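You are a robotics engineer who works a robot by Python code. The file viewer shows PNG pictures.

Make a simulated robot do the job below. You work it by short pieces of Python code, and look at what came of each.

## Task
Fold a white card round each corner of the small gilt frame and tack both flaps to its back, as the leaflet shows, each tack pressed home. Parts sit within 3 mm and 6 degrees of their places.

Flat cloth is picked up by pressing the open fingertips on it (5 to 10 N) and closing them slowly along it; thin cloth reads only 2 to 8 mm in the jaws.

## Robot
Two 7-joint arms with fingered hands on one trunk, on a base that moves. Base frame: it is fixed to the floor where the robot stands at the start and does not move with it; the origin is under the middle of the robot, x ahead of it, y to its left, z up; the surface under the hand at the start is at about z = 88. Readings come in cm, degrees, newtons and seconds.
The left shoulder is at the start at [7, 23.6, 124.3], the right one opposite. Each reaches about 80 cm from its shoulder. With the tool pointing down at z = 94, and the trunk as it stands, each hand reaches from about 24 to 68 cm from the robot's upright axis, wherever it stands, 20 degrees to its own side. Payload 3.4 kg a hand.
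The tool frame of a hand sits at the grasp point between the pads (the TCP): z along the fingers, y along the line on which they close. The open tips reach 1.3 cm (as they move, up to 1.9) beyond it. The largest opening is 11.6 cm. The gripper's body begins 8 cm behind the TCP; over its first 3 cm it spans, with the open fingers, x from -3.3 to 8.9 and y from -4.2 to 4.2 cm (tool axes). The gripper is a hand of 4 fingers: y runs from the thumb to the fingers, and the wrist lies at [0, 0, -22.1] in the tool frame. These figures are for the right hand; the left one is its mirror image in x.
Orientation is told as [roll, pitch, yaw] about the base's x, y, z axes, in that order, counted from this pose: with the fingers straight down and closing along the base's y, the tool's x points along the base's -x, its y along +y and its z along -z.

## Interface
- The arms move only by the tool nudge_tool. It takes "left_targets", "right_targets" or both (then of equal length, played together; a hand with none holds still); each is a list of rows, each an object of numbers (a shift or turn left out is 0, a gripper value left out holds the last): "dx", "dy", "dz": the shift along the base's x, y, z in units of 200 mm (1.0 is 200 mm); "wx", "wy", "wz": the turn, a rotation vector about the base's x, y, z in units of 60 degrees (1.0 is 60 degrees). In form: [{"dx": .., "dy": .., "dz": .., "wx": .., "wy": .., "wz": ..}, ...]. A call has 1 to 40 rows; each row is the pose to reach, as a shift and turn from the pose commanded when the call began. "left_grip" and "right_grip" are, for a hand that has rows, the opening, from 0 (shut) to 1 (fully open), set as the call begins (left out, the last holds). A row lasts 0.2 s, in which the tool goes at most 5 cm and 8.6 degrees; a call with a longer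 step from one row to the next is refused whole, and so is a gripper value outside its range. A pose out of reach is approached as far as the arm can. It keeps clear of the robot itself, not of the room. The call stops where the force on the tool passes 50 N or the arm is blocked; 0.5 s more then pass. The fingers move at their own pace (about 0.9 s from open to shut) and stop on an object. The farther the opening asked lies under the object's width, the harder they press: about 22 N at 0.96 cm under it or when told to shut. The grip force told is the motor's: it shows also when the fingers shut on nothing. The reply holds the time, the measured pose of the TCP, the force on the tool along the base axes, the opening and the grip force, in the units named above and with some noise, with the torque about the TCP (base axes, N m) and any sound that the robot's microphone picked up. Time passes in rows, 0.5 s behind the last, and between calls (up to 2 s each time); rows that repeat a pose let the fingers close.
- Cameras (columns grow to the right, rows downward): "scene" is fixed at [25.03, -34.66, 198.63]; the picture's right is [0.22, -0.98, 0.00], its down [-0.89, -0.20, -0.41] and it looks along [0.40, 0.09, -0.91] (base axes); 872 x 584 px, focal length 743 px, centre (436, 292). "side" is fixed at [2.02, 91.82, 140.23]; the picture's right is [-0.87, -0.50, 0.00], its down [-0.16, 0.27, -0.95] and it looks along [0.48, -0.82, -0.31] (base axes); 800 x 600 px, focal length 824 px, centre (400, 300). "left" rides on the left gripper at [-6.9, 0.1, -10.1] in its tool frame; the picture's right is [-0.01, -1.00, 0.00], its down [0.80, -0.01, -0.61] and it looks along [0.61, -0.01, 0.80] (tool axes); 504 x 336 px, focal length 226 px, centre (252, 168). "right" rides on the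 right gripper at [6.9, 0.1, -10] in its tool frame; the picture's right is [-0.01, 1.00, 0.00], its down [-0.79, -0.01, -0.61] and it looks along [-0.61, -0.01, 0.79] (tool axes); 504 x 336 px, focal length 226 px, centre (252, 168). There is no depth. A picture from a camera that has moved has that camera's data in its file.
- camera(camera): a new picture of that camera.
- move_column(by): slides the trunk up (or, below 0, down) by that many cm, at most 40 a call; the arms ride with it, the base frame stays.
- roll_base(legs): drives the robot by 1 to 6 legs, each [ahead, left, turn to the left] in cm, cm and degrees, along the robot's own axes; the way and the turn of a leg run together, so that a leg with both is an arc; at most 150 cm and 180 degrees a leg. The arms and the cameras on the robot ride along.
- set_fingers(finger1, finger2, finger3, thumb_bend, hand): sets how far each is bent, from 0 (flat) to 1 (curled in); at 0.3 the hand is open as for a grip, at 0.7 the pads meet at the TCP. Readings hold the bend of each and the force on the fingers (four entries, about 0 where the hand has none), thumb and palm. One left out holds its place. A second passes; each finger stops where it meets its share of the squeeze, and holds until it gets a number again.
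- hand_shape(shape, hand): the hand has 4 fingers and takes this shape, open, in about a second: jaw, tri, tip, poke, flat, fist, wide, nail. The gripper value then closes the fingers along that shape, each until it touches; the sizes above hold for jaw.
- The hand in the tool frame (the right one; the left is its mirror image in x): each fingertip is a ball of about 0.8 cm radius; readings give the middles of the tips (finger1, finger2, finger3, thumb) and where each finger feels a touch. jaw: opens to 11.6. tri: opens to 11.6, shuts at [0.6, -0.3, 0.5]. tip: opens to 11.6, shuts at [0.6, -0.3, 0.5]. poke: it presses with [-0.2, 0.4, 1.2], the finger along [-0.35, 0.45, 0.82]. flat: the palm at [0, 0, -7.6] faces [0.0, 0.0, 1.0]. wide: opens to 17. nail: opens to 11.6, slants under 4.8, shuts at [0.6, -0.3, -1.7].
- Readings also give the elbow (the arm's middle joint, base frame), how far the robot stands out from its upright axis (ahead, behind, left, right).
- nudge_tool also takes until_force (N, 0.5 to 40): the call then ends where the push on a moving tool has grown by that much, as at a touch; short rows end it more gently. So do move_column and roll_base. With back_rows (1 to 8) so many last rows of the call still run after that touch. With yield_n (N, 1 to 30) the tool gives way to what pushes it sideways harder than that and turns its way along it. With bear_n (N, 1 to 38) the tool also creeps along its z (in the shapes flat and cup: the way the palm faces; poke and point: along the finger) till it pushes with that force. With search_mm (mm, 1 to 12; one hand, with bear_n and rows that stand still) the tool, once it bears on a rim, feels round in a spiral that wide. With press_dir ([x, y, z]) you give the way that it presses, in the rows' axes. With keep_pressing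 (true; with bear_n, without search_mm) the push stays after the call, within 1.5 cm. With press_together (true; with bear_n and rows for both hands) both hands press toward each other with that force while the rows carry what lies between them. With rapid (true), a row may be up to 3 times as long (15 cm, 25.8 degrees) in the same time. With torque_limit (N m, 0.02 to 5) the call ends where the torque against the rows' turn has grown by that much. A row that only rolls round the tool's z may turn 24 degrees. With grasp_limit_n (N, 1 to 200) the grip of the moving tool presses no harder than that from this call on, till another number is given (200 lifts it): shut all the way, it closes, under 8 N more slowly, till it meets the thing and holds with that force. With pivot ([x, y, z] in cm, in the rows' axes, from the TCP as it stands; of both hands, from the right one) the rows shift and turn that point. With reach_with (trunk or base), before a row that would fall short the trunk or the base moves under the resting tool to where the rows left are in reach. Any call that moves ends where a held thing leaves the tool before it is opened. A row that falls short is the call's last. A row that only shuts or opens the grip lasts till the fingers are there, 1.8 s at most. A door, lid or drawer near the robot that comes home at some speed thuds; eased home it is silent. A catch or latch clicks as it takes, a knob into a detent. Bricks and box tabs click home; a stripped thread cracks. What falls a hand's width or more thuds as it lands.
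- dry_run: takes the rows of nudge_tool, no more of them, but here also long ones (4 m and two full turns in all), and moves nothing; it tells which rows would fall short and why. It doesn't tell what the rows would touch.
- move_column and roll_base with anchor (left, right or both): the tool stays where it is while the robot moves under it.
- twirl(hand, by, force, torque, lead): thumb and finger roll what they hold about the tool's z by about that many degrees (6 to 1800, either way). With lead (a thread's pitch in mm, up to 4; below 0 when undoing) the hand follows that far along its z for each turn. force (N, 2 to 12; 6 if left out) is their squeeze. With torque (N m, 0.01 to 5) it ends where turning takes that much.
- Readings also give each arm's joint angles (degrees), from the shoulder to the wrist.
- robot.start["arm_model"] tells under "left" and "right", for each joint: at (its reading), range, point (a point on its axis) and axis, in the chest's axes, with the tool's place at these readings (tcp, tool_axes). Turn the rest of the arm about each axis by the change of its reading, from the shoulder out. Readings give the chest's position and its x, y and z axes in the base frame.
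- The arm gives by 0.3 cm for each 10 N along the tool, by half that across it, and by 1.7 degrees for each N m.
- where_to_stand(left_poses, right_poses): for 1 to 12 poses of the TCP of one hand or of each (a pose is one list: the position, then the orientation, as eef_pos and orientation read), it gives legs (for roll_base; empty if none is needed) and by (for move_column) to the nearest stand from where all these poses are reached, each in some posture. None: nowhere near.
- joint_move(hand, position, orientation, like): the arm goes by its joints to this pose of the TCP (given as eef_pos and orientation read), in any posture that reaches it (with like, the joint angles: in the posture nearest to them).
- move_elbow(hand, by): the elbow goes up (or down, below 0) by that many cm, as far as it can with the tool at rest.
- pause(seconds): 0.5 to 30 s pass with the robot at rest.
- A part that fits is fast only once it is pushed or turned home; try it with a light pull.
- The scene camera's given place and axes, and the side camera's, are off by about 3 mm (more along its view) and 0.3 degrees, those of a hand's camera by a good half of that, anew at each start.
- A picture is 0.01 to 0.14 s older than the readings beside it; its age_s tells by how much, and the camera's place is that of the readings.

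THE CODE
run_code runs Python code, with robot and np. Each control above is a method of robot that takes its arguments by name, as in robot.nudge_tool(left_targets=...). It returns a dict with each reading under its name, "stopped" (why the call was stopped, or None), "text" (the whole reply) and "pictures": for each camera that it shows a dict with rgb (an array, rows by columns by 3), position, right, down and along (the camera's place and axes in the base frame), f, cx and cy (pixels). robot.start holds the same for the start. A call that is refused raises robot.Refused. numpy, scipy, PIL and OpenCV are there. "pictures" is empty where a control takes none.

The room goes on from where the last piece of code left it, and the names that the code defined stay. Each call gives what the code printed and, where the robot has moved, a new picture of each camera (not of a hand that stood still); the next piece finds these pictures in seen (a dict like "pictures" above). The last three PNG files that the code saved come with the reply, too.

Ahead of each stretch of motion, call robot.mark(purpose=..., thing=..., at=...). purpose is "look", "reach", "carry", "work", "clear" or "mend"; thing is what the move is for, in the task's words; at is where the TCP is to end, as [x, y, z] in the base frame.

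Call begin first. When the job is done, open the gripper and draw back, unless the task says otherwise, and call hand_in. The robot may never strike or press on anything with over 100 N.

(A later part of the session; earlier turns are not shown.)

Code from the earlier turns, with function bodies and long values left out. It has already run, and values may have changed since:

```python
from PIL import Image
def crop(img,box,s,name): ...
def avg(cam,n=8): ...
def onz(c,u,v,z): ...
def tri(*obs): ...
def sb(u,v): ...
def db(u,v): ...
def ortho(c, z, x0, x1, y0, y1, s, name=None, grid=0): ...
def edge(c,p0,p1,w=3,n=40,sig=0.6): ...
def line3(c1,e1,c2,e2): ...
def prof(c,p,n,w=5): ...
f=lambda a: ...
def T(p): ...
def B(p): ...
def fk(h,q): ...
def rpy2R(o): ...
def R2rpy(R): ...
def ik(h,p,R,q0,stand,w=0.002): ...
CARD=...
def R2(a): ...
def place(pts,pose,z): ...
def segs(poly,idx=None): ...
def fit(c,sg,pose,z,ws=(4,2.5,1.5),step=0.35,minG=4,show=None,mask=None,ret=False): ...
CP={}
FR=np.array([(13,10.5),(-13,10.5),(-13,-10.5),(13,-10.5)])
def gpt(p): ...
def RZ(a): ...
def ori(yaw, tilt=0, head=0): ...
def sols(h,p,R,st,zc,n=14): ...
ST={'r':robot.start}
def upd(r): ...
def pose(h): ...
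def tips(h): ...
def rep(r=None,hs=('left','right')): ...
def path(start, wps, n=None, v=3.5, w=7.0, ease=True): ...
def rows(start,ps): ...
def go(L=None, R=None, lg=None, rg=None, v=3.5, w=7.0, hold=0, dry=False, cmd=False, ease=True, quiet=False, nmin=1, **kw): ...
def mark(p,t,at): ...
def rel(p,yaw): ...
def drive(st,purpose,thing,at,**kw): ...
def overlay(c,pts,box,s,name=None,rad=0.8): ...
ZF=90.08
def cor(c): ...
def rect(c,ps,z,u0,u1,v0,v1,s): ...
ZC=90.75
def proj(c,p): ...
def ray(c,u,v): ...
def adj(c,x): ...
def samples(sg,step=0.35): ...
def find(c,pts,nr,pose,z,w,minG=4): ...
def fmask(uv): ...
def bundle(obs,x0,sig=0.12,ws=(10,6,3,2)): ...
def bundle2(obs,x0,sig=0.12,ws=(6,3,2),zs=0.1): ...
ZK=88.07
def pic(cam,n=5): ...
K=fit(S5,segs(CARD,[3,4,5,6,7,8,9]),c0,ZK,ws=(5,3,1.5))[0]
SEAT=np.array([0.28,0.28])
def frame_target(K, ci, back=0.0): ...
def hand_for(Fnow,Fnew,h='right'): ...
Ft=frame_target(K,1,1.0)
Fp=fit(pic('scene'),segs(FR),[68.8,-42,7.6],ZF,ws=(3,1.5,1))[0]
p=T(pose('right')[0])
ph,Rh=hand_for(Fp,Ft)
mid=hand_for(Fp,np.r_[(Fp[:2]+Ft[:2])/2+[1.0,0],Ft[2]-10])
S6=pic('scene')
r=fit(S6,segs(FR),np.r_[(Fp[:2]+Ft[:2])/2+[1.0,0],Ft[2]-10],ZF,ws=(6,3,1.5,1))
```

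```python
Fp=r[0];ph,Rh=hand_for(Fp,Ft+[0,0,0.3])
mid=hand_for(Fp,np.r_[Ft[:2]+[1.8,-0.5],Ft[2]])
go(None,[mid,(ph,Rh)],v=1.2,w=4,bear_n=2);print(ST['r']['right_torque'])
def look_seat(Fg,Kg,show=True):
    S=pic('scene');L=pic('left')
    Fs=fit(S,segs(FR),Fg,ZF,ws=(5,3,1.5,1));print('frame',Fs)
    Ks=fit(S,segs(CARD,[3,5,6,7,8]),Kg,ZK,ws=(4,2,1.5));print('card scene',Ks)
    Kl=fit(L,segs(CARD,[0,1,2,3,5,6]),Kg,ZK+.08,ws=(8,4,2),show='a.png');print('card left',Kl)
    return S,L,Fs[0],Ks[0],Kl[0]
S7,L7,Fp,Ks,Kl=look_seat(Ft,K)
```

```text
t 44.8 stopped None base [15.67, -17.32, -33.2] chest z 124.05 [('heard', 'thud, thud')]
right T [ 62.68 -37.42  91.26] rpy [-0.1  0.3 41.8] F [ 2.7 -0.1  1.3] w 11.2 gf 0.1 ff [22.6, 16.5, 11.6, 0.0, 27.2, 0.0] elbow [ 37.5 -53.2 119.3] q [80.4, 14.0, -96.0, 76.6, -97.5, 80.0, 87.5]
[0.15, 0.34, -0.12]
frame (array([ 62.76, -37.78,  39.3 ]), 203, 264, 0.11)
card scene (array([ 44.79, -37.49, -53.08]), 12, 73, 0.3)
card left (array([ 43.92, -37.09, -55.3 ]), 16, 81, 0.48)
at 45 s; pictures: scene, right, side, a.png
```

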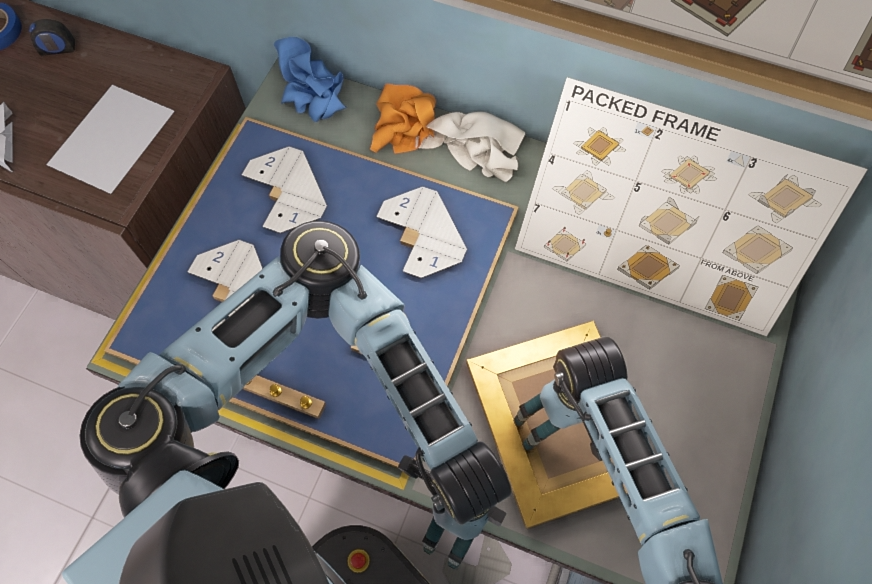

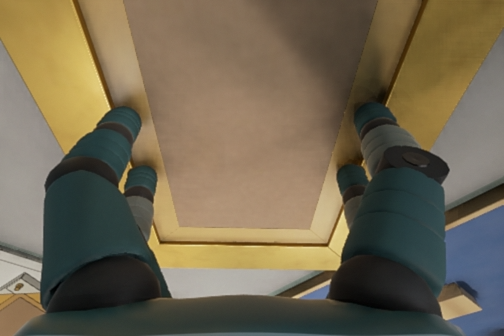

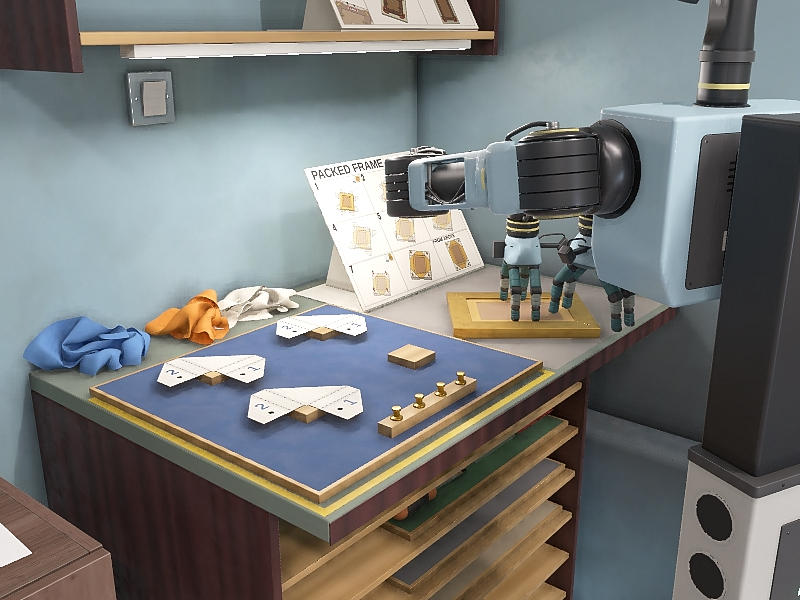

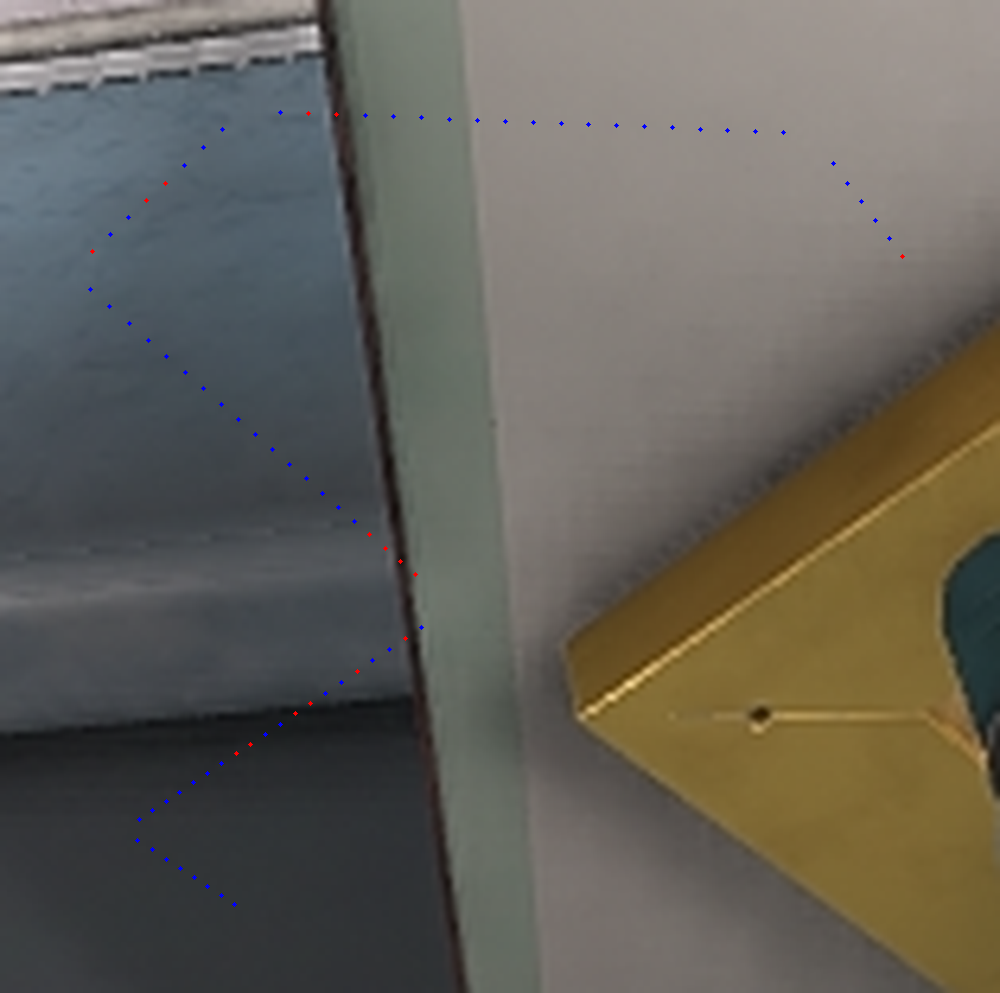

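```python
crop(S7['rgb'],(400,480,620,584),7,'a.png')
crop(np.clip(L7['rgb'].astype(float)*1.5,0,255).astype(np.uint8),(0,0,504,336),3,'b.png')
D7=pic('side');crop(D7['rgb'],(400,270,800,600),3.5,'c.png')
print([T(onz(S7,*q,0)) for q in [(490,572),(470,560),(510,580)]])
```

```text
[array([ 45.73, -38.89,   0.  ]), array([ 46.56, -33.24,   0.  ]), array([ 45.8 , -44.18,   0.  ])]
at 45 s; pictures: a.png, b.png, c.png
```

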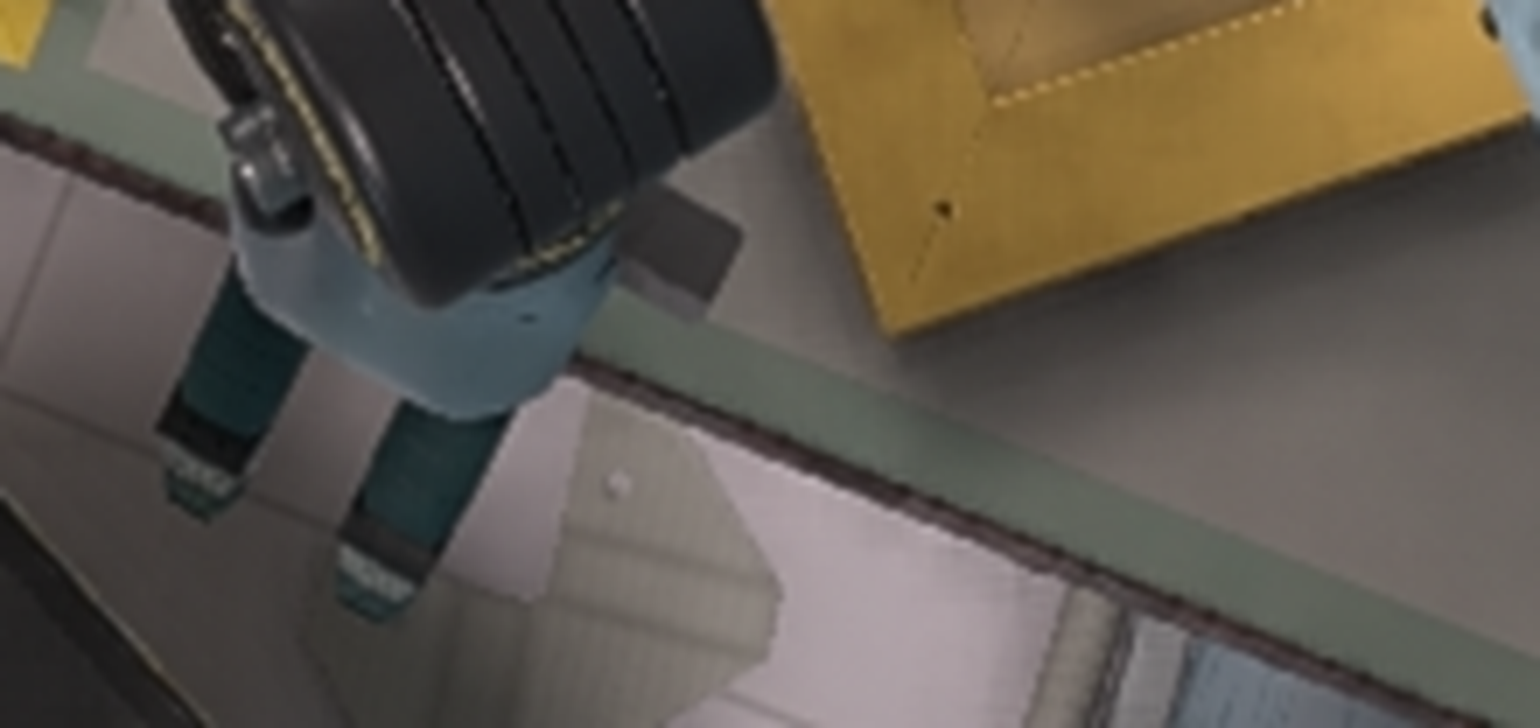

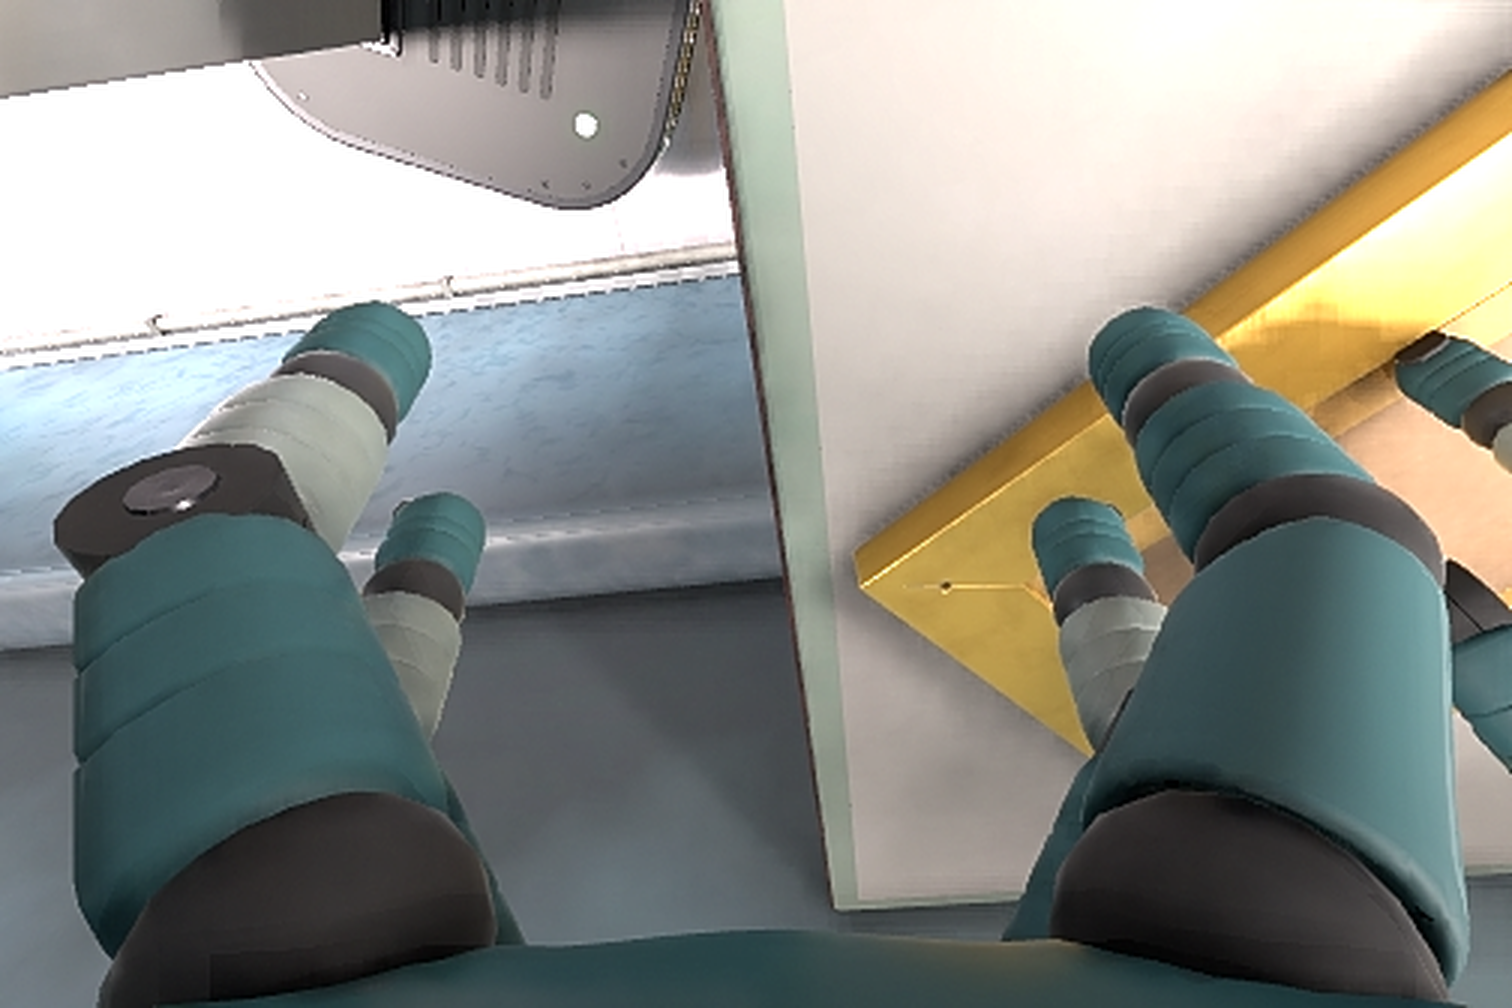

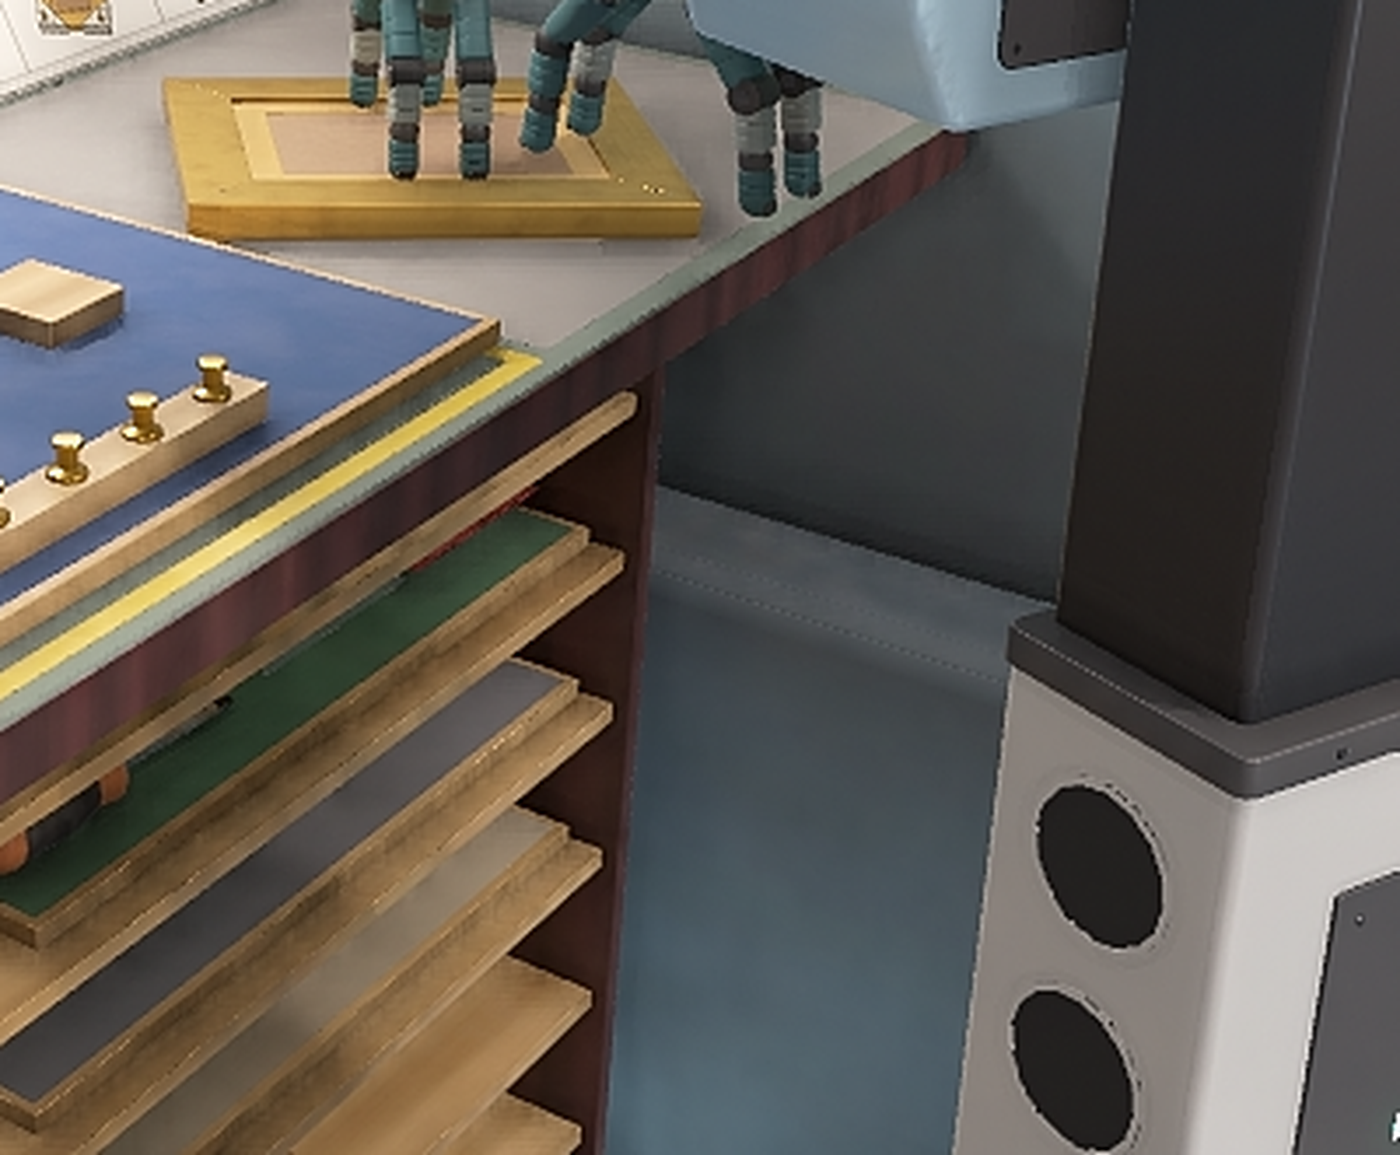

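```python
L8=pic('left',10);S8=pic('scene',10)
crop(L8['rgb'],(170,20,270,110),10,'a.png')
print(proj(L8,B([45,-38,0])))
im=ortho(S8,0.2,30,55,-52,-24,40,None,0);Image.fromarray(np.clip((im.astype(float)-40)*2.2,0,255).astype(np.uint8)).save('b.png')
crop(L8['rgb'],(260,130,380,230),10,'c.png')
```

```text
[255.9   43.21]
at 45 s; pictures: a.png, b.png, c.png
```

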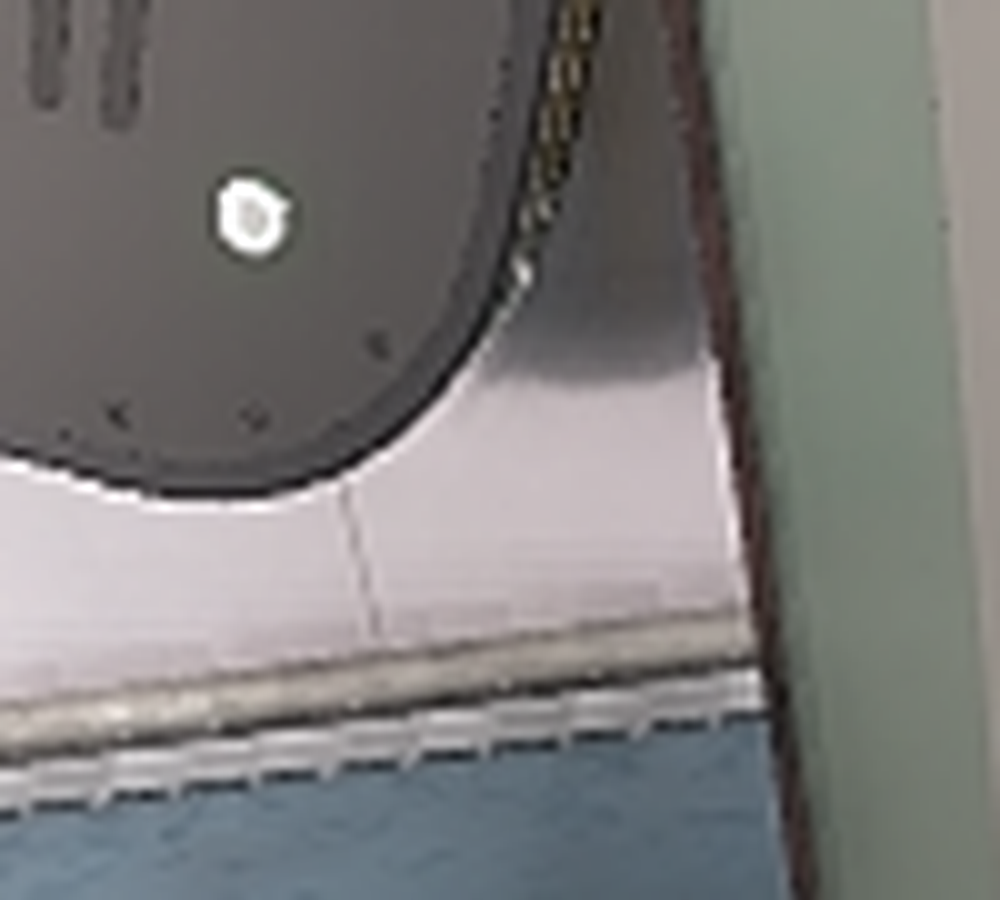

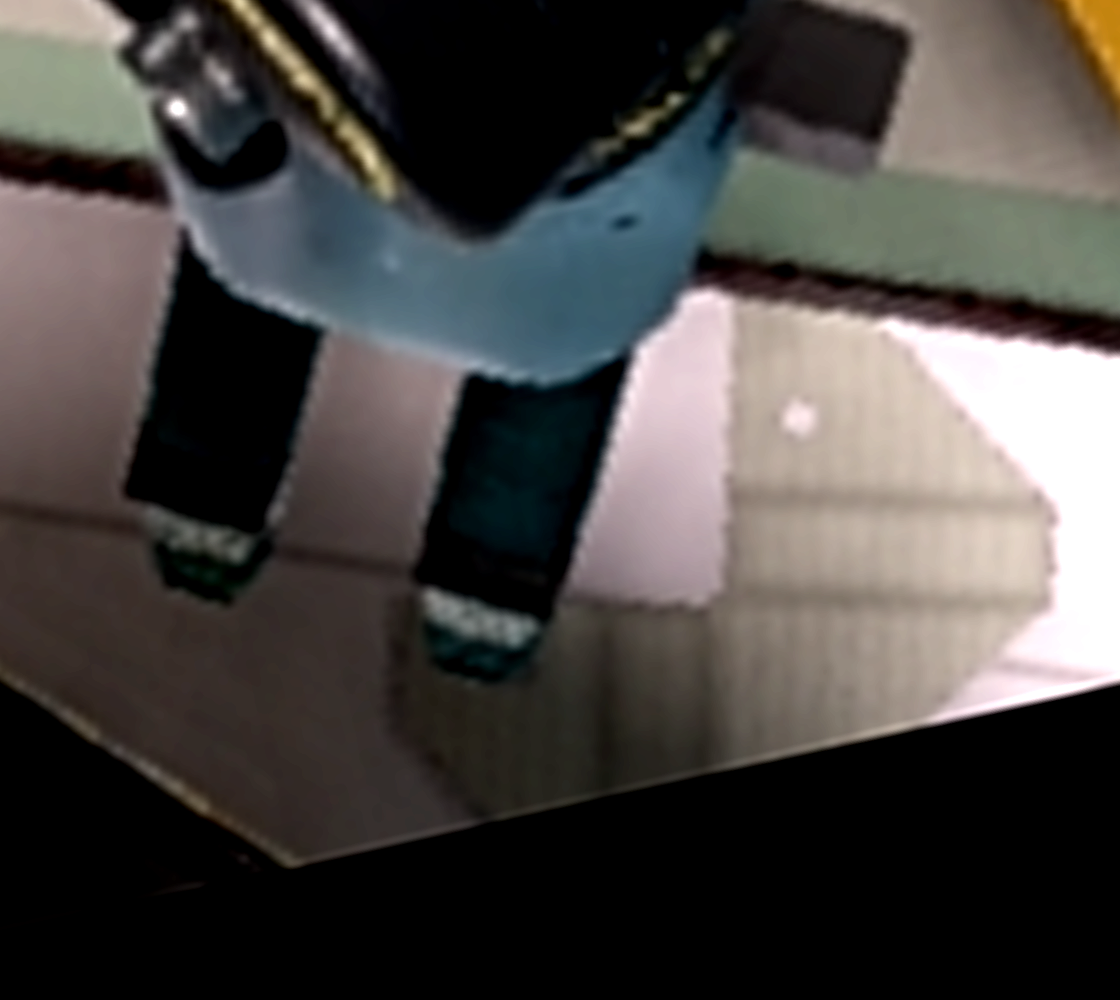

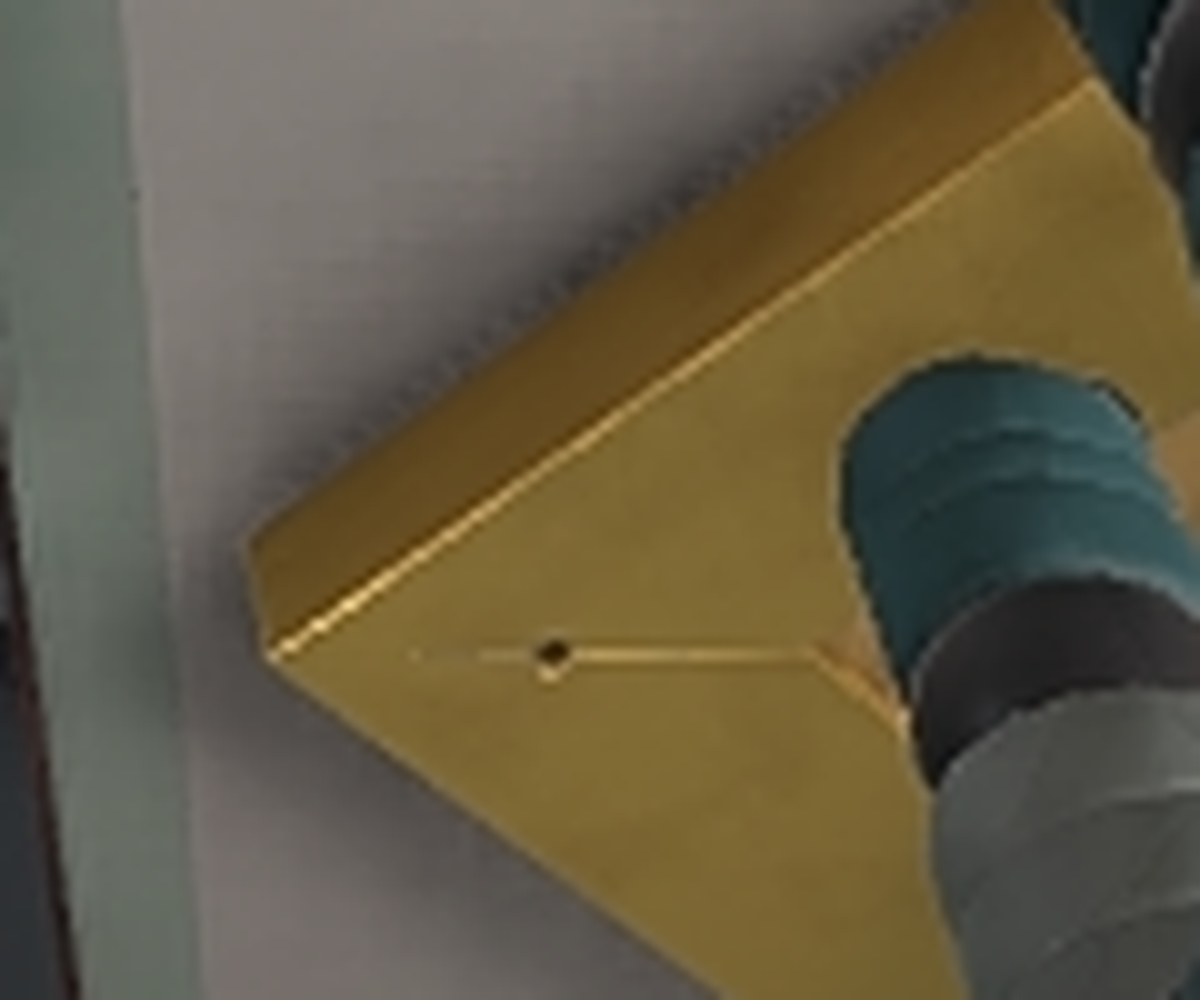

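```python
top=onz(L8,286.8,196.0,ZF);print('top',T(top),'scene',T(onz(S8,400+893/7,480+335/7,ZF)))
for dz in (1.6,1.8,2.0,2.1,2.2): print(dz,proj(L8,top-[0,0,dz]))
e1=edge(L8,(287,196),(369,138),2);e2=edge(L8,(285,184.7),(357,130),2)
a,b=onz(L8,*e1[0],ZF),onz(L8,*e1[1],ZF);n=np.cross(b-a,[0,0,1]);
for q in e2[:2]:
    o,d=ray(L8,*q);print('bottom edge z',(o+d*((a-o)@n)/(d@n))[2])
MC=CARD*[1,-1]
g=[*T([40.0,-41.8,0])[:2],-90+8.75]
for zz in (0.2,): print(fit(S8,segs(MC),g,zz,ws=(3,2,1.5),minG=2,show='a.png'))
print(ST['r']['right_finger forces'])
```

```text
top [ 46.16 -38.02  90.08] scene [ 46.08 -38.01  90.08]
1.6 [284.75 184.86]
1.8 [284.51 183.55]
2.0 [284.28 182.26]
2.1 [284.16 181.63]
2.2 [284.04 180.99]
bottom edge z 88.43130866975298
bottom edge z 88.45016169311384
(array([ 46.18, -35.05, -83.24]), 80, 139, 0.16)
[22.6, 16.5, 11.6, 0.0, 27.2, 0.0]
at 45 s; pictures: a.png
```

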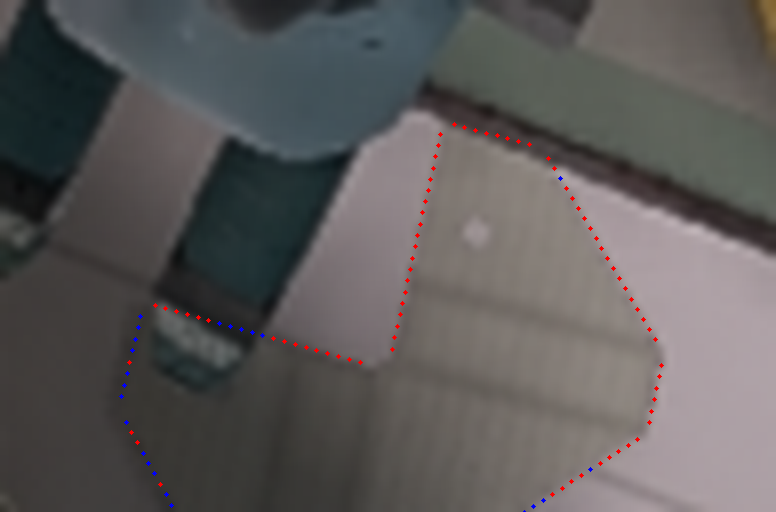

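```python
p=T(pose('right')[0])
mark('carry','gilt frame',(68,-41,92.2))
r=go(None,[(p+[0,0,1.1],None)],v=0.3,hold=2);print(r['right_mean force'],r['right_torque'],r['right_fingertips'],r.get('right_touch'))
D9=pic('side');L9=pic('left')
I1=np.array(Image.fromarray(D7['rgb']).crop((430,270,630,360)).resize((1400,630),Image.LANCZOS));I2=np.array(Image.fromarray(D9['rgb']).crop((430,270,630,360)).resize((1400,630),Image.LANCZOS))
Image.fromarray(np.vstack([I1,I2])).save('a.png');crop(L9['rgb'],(260,130,380,230),10,'c.png')
```

```text
t 47.3 stopped None base [15.67, -17.33, -33.2] chest z 124.02 []
right T [ 62.74 -37.48  92.  ] rpy [-0.6  0.1 41.9] F [ 0.1 -0.3 -4.9] w 11.35 gf 0.0 ff [15.2, 16.3, 0.0, 0.1, 31.6, 0.1] elbow [ 37.4 -54.  119.6] q [81.3, 14.5, -95.7, 77.8, -97.4, 80.6, 87.9]
[-0.07, -0.11, -5.38] [0.02, -0.01, 0.01] [[1.93, 6.67, 0.42], [-1.91, 6.48, 0.36], [-1.95, -6.57, 0.42], [1.8, -5.71, 0.76]] [[1.43, 7.32, 0.82], [-2.31, 7.16, 0.82], None, [2.25, -6.38, 1.25]]
at 47 s; pictures: scene, right, side, a.png, c.png
```

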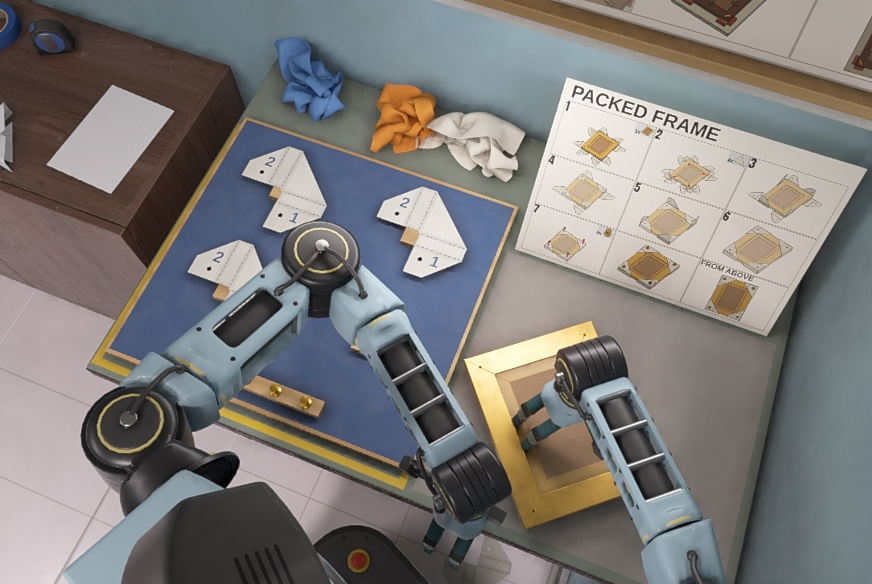

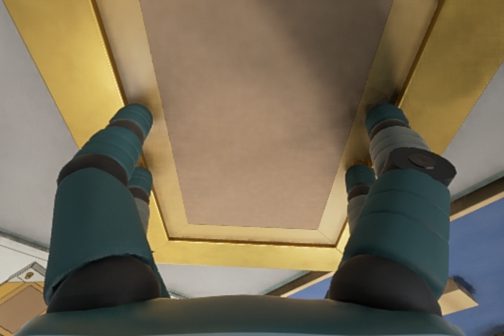

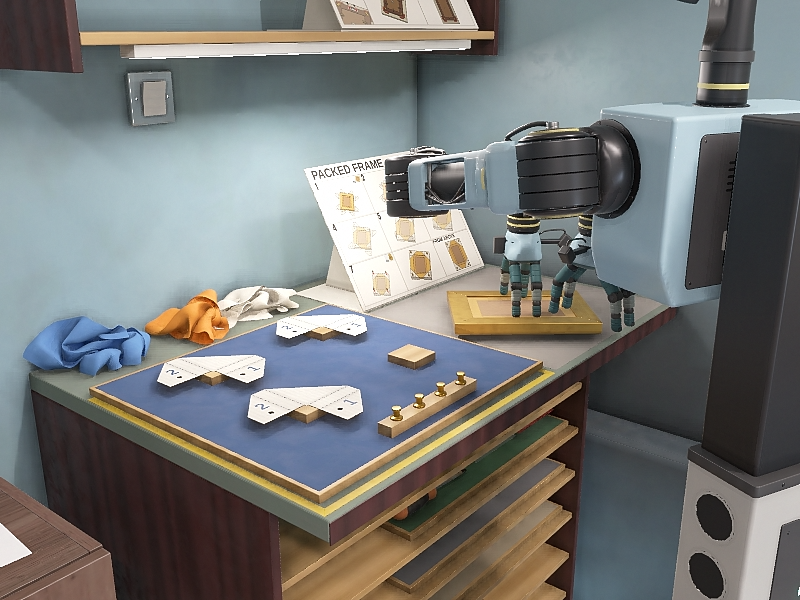

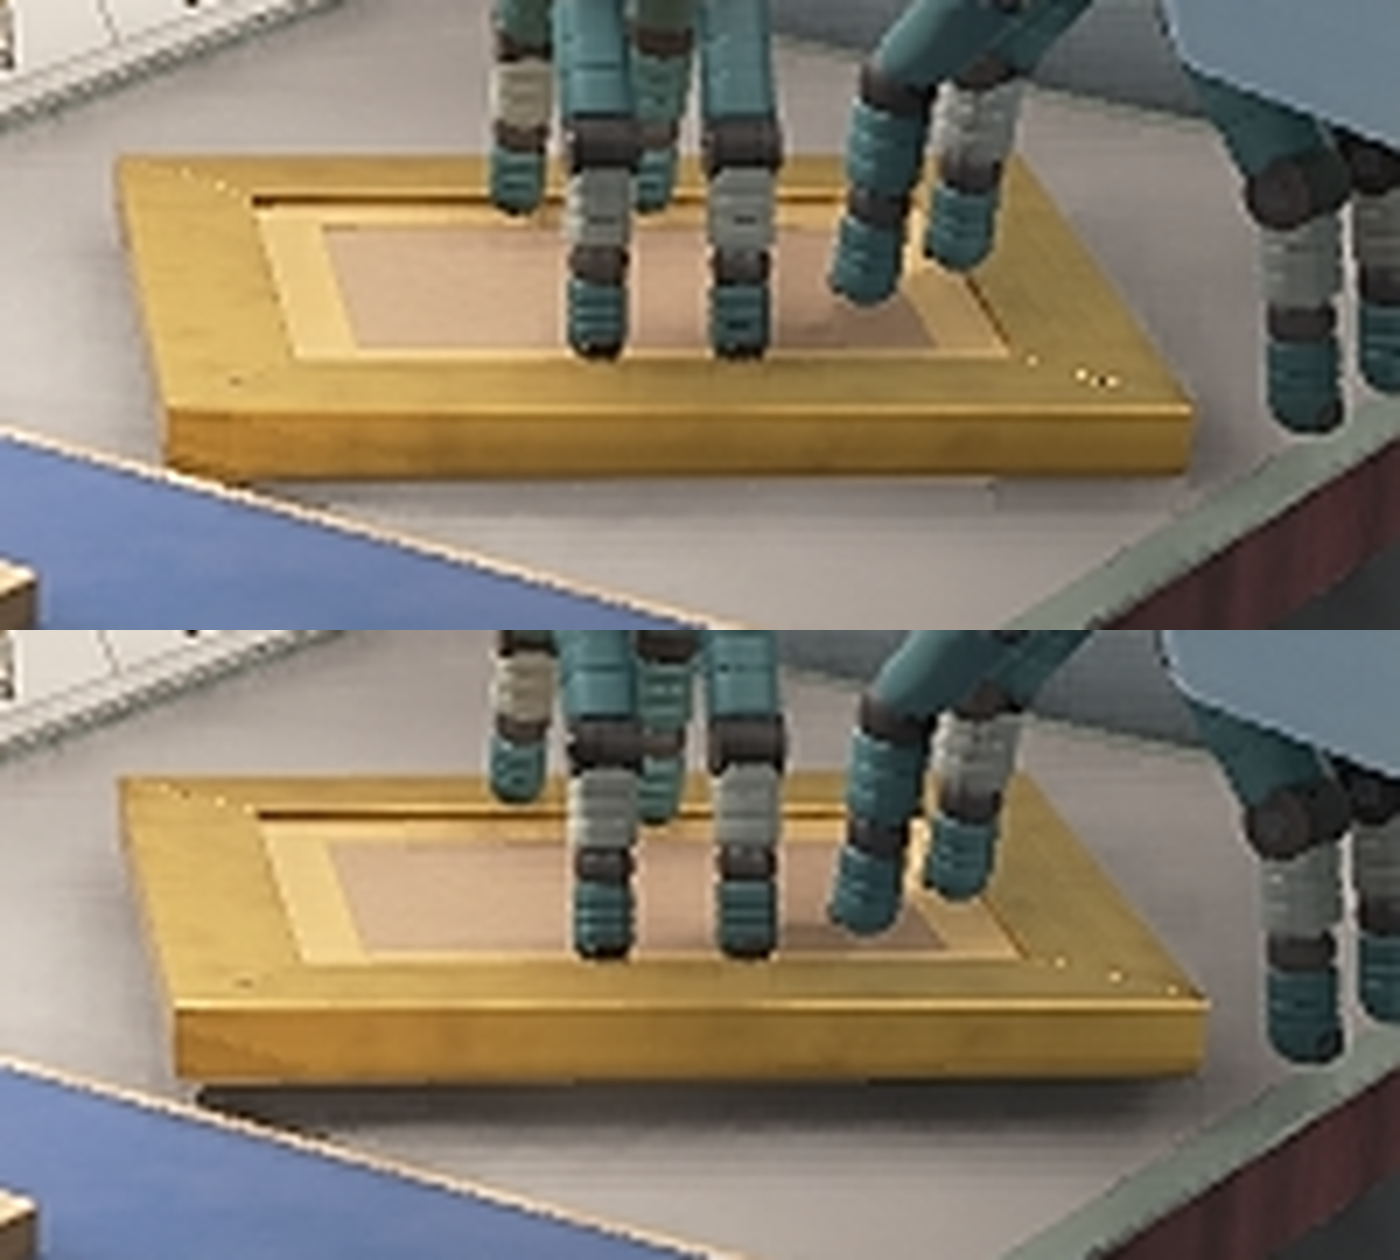

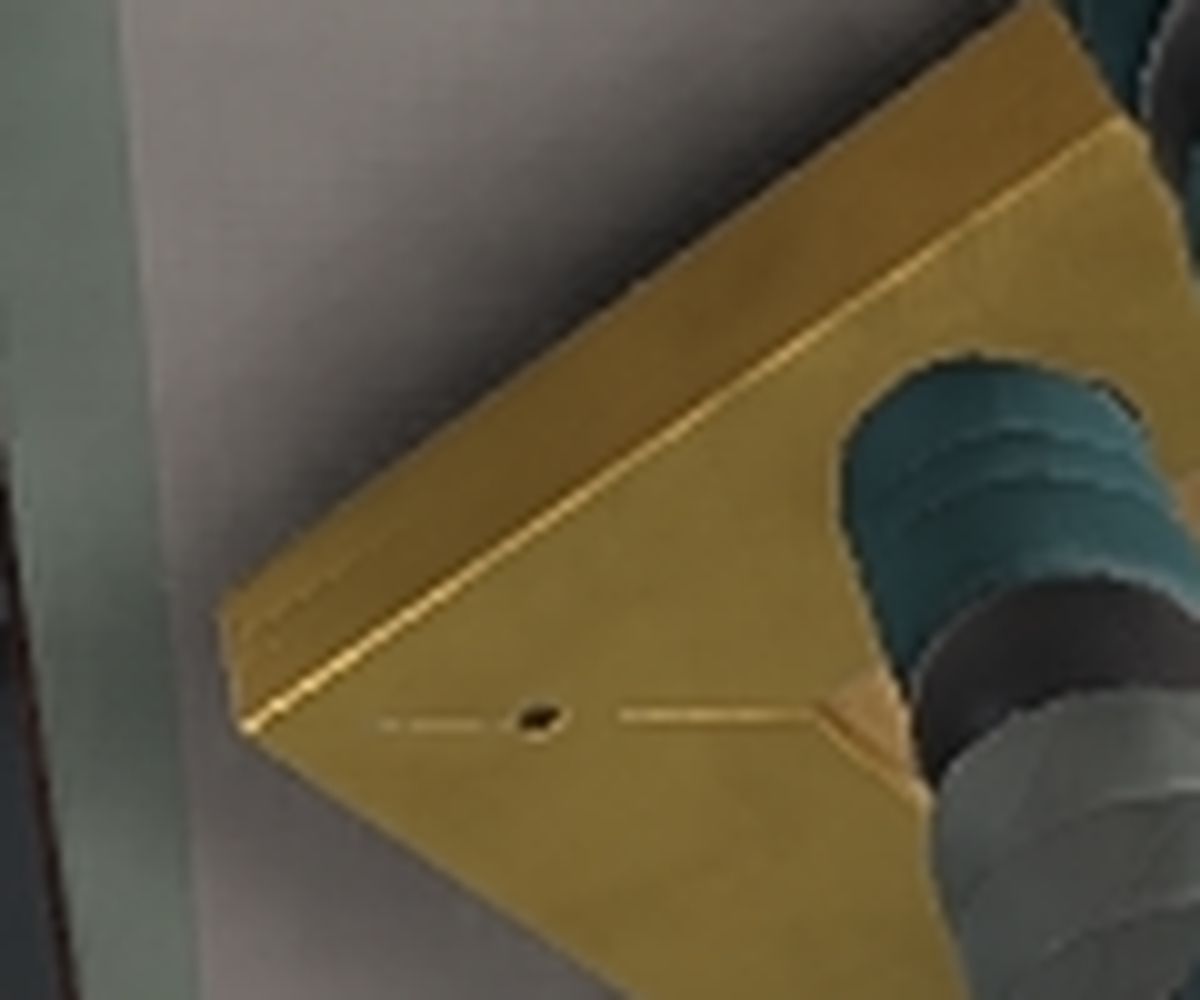

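```python
Fp=fit(pic('scene'),segs(FR),Fp,ZF+0.5,ws=(5,3,1.5,1))[0];print(Fp)
Fpark=np.array([69.7,-39.0,37.6])
ph,Rh=hand_for(Fp,Fpark)
gC=gpt(CP['C']);gC[2]=91.0
mark('carry','gilt frame',(ph[0],ph[1],91.1))
r=go([((52,-15,99),ori(65)),((gC[0],gC[1],97),ori(45))],[(ph,Rh),(ph+[0,0,-0.9],Rh)],lg=10.0,v=3.5)
print(r['right_fingertips'])
```

```text
[ 62.52 -37.54  39.65]
t 52.3 stopped None base [15.67, -17.33, -33.2] chest z 123.96 []
left T [64.34 16.68 97.1 ] rpy [-0.3  0.  45.6] F [ 0.3 -0.8  0.3] w 9.91 gf 0.0 ff [0.1, 0.0, 0.1, 0.1, 0.0, 0.0] elbow [ 37.8  30.8 125.1] q [81.3, 113.7, -92.5, 122.9, -93.0, 78.9, -10.5]
right T [ 70.   -39.11  91.26] rpy [-1.1  0.4 40. ] F [-2.   0.5  0.2] w 11.09 gf 0.0 ff [11.9, 17.4, 0.7, 0.0, 31.1, 0.0] elbow [ 40.8 -46.8 119. ] q [79.9, -2.3, -94.5, 42.9, -95.2, 79.7, 71.7]
[[1.81, 6.53, 0.36], [-1.91, 6.48, 0.36], [-1.95, -6.57, 0.42], [1.88, -5.89, 0.61]]
at 52 s; pictures: scene, right, left, side
```

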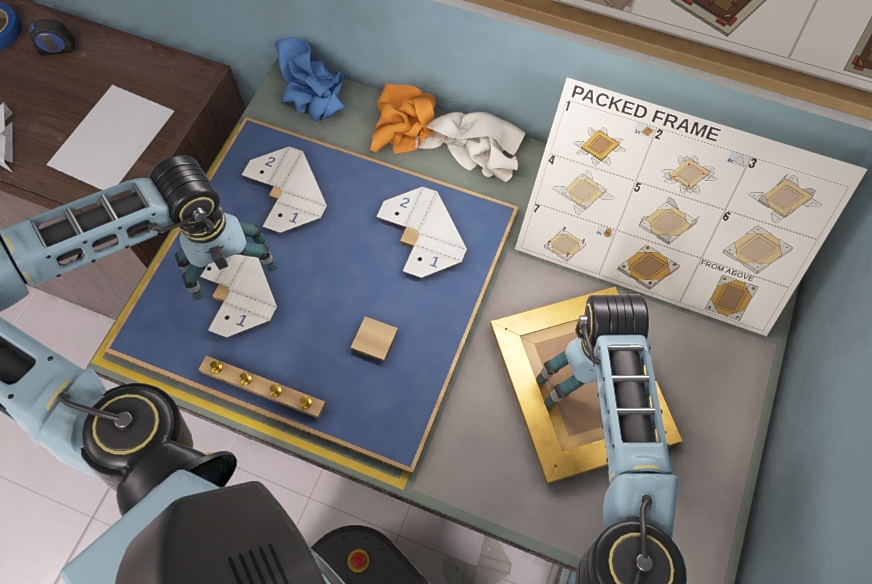

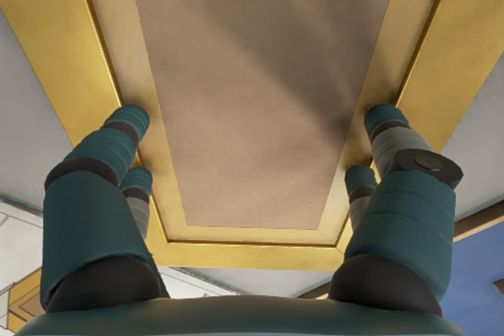

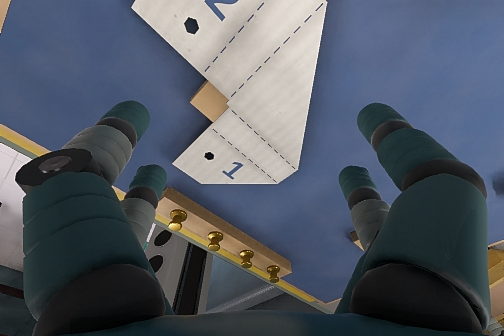

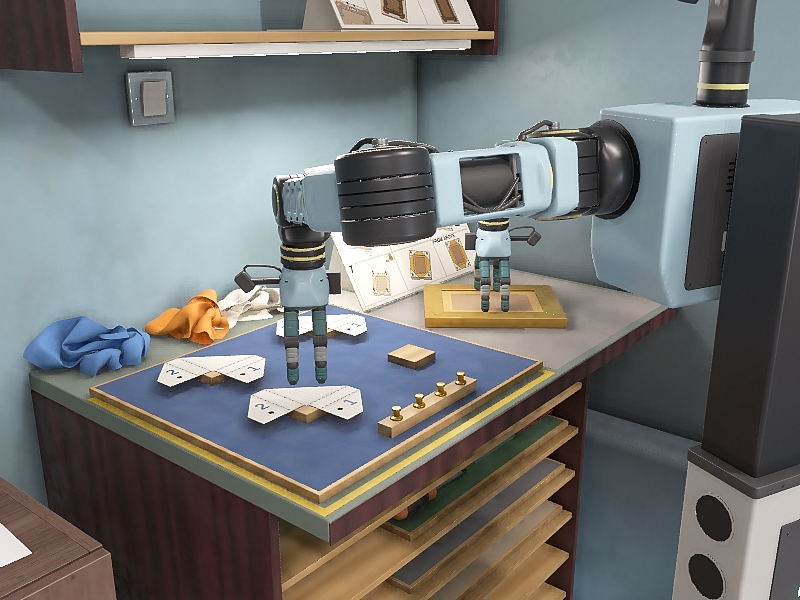

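```python
go(None,[(T(pose('right')[0]),None)],rg=10.3,quiet=True)
S=pic('scene');Fp=fit(S,segs(FR),Fpark,ZF,ws=(5,3,1.5,1));print(Fp);Fp=Fp[0]
Lc=pic('left');kc=fit(Lc,segs(CARD),CP['C'],ZC,ws=(8,4,2),mask=fmask);print(kc,CP['C'])
def gpt(p,s=2.05): return np.r_[p[:2]+R2(p[2])@np.array([1,1])*s/2**.5,90.95]
gC=gpt(kc[0]);mark('reach','white card',gC)
go([((gC[0],gC[1],94),ori(kc[0][2]+135)),(gC,ori(kc[0][2]+135))],[((Fp[0],Fp[1],91.4),ori(Fp[2]))],v=2.0)
go([(T(pose('left')[0]),None)],lg=6.8,grasp_limit_n=2.5,hold=5)
```

```text
(array([ 69.86, -39.06,  38.18]), 214, 264, 0.1)
(array([ 63.18,  18.03, -89.98]), 106, 139, 0.2) [ 63.06  18.13 -89.86]
t 55.9 stopped None base [15.67, -17.33, -33.2] chest z 123.96 []
left T [64.76 16.55 90.93] rpy [ 0.4  0.  45. ] F [-0.5  0.1  0.6] w 9.91 gf 0.0 ff [0.0, 0.1, 0.0, 0.0, 0.0, 0.0] elbow [ 40.1  30.4 125.2] q [76.0, 108.4, -99.5, 118.8, -97.6, 68.2, -9.0]
right T [ 69.74 -39.05  91.43] rpy [ 0.2 -0.1 37.9] F [ 0.7 -0.7 -0.2] w 10.29 gf 0.1 ff [0.1, 0.0, 0.0, 0.0, 0.0, 0.0] elbow [ 40.8 -47.5 119.3] q [79.9, -1.4, -93.8, 43.3, -94.3, 80.1, 72.8]
t 57.9 stopped None base [15.67, -17.33, -33.2] chest z 123.96 []
left T [64.67 16.49 90.96] rpy [ 0.4  0.1 45. ] F [-0.2 -0.5 -0.5] w 7.19 gf 2.5 ff [1.9, 1.8, 1.4, 0.0, 1.8, 0.0] elbow [ 40.2  30.7 124.9] q [76.0, 108.3, -99.5, 118.7, -97.6, 68.1, -8.9]
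at 58 s; pictures: scene, right, left, side
```

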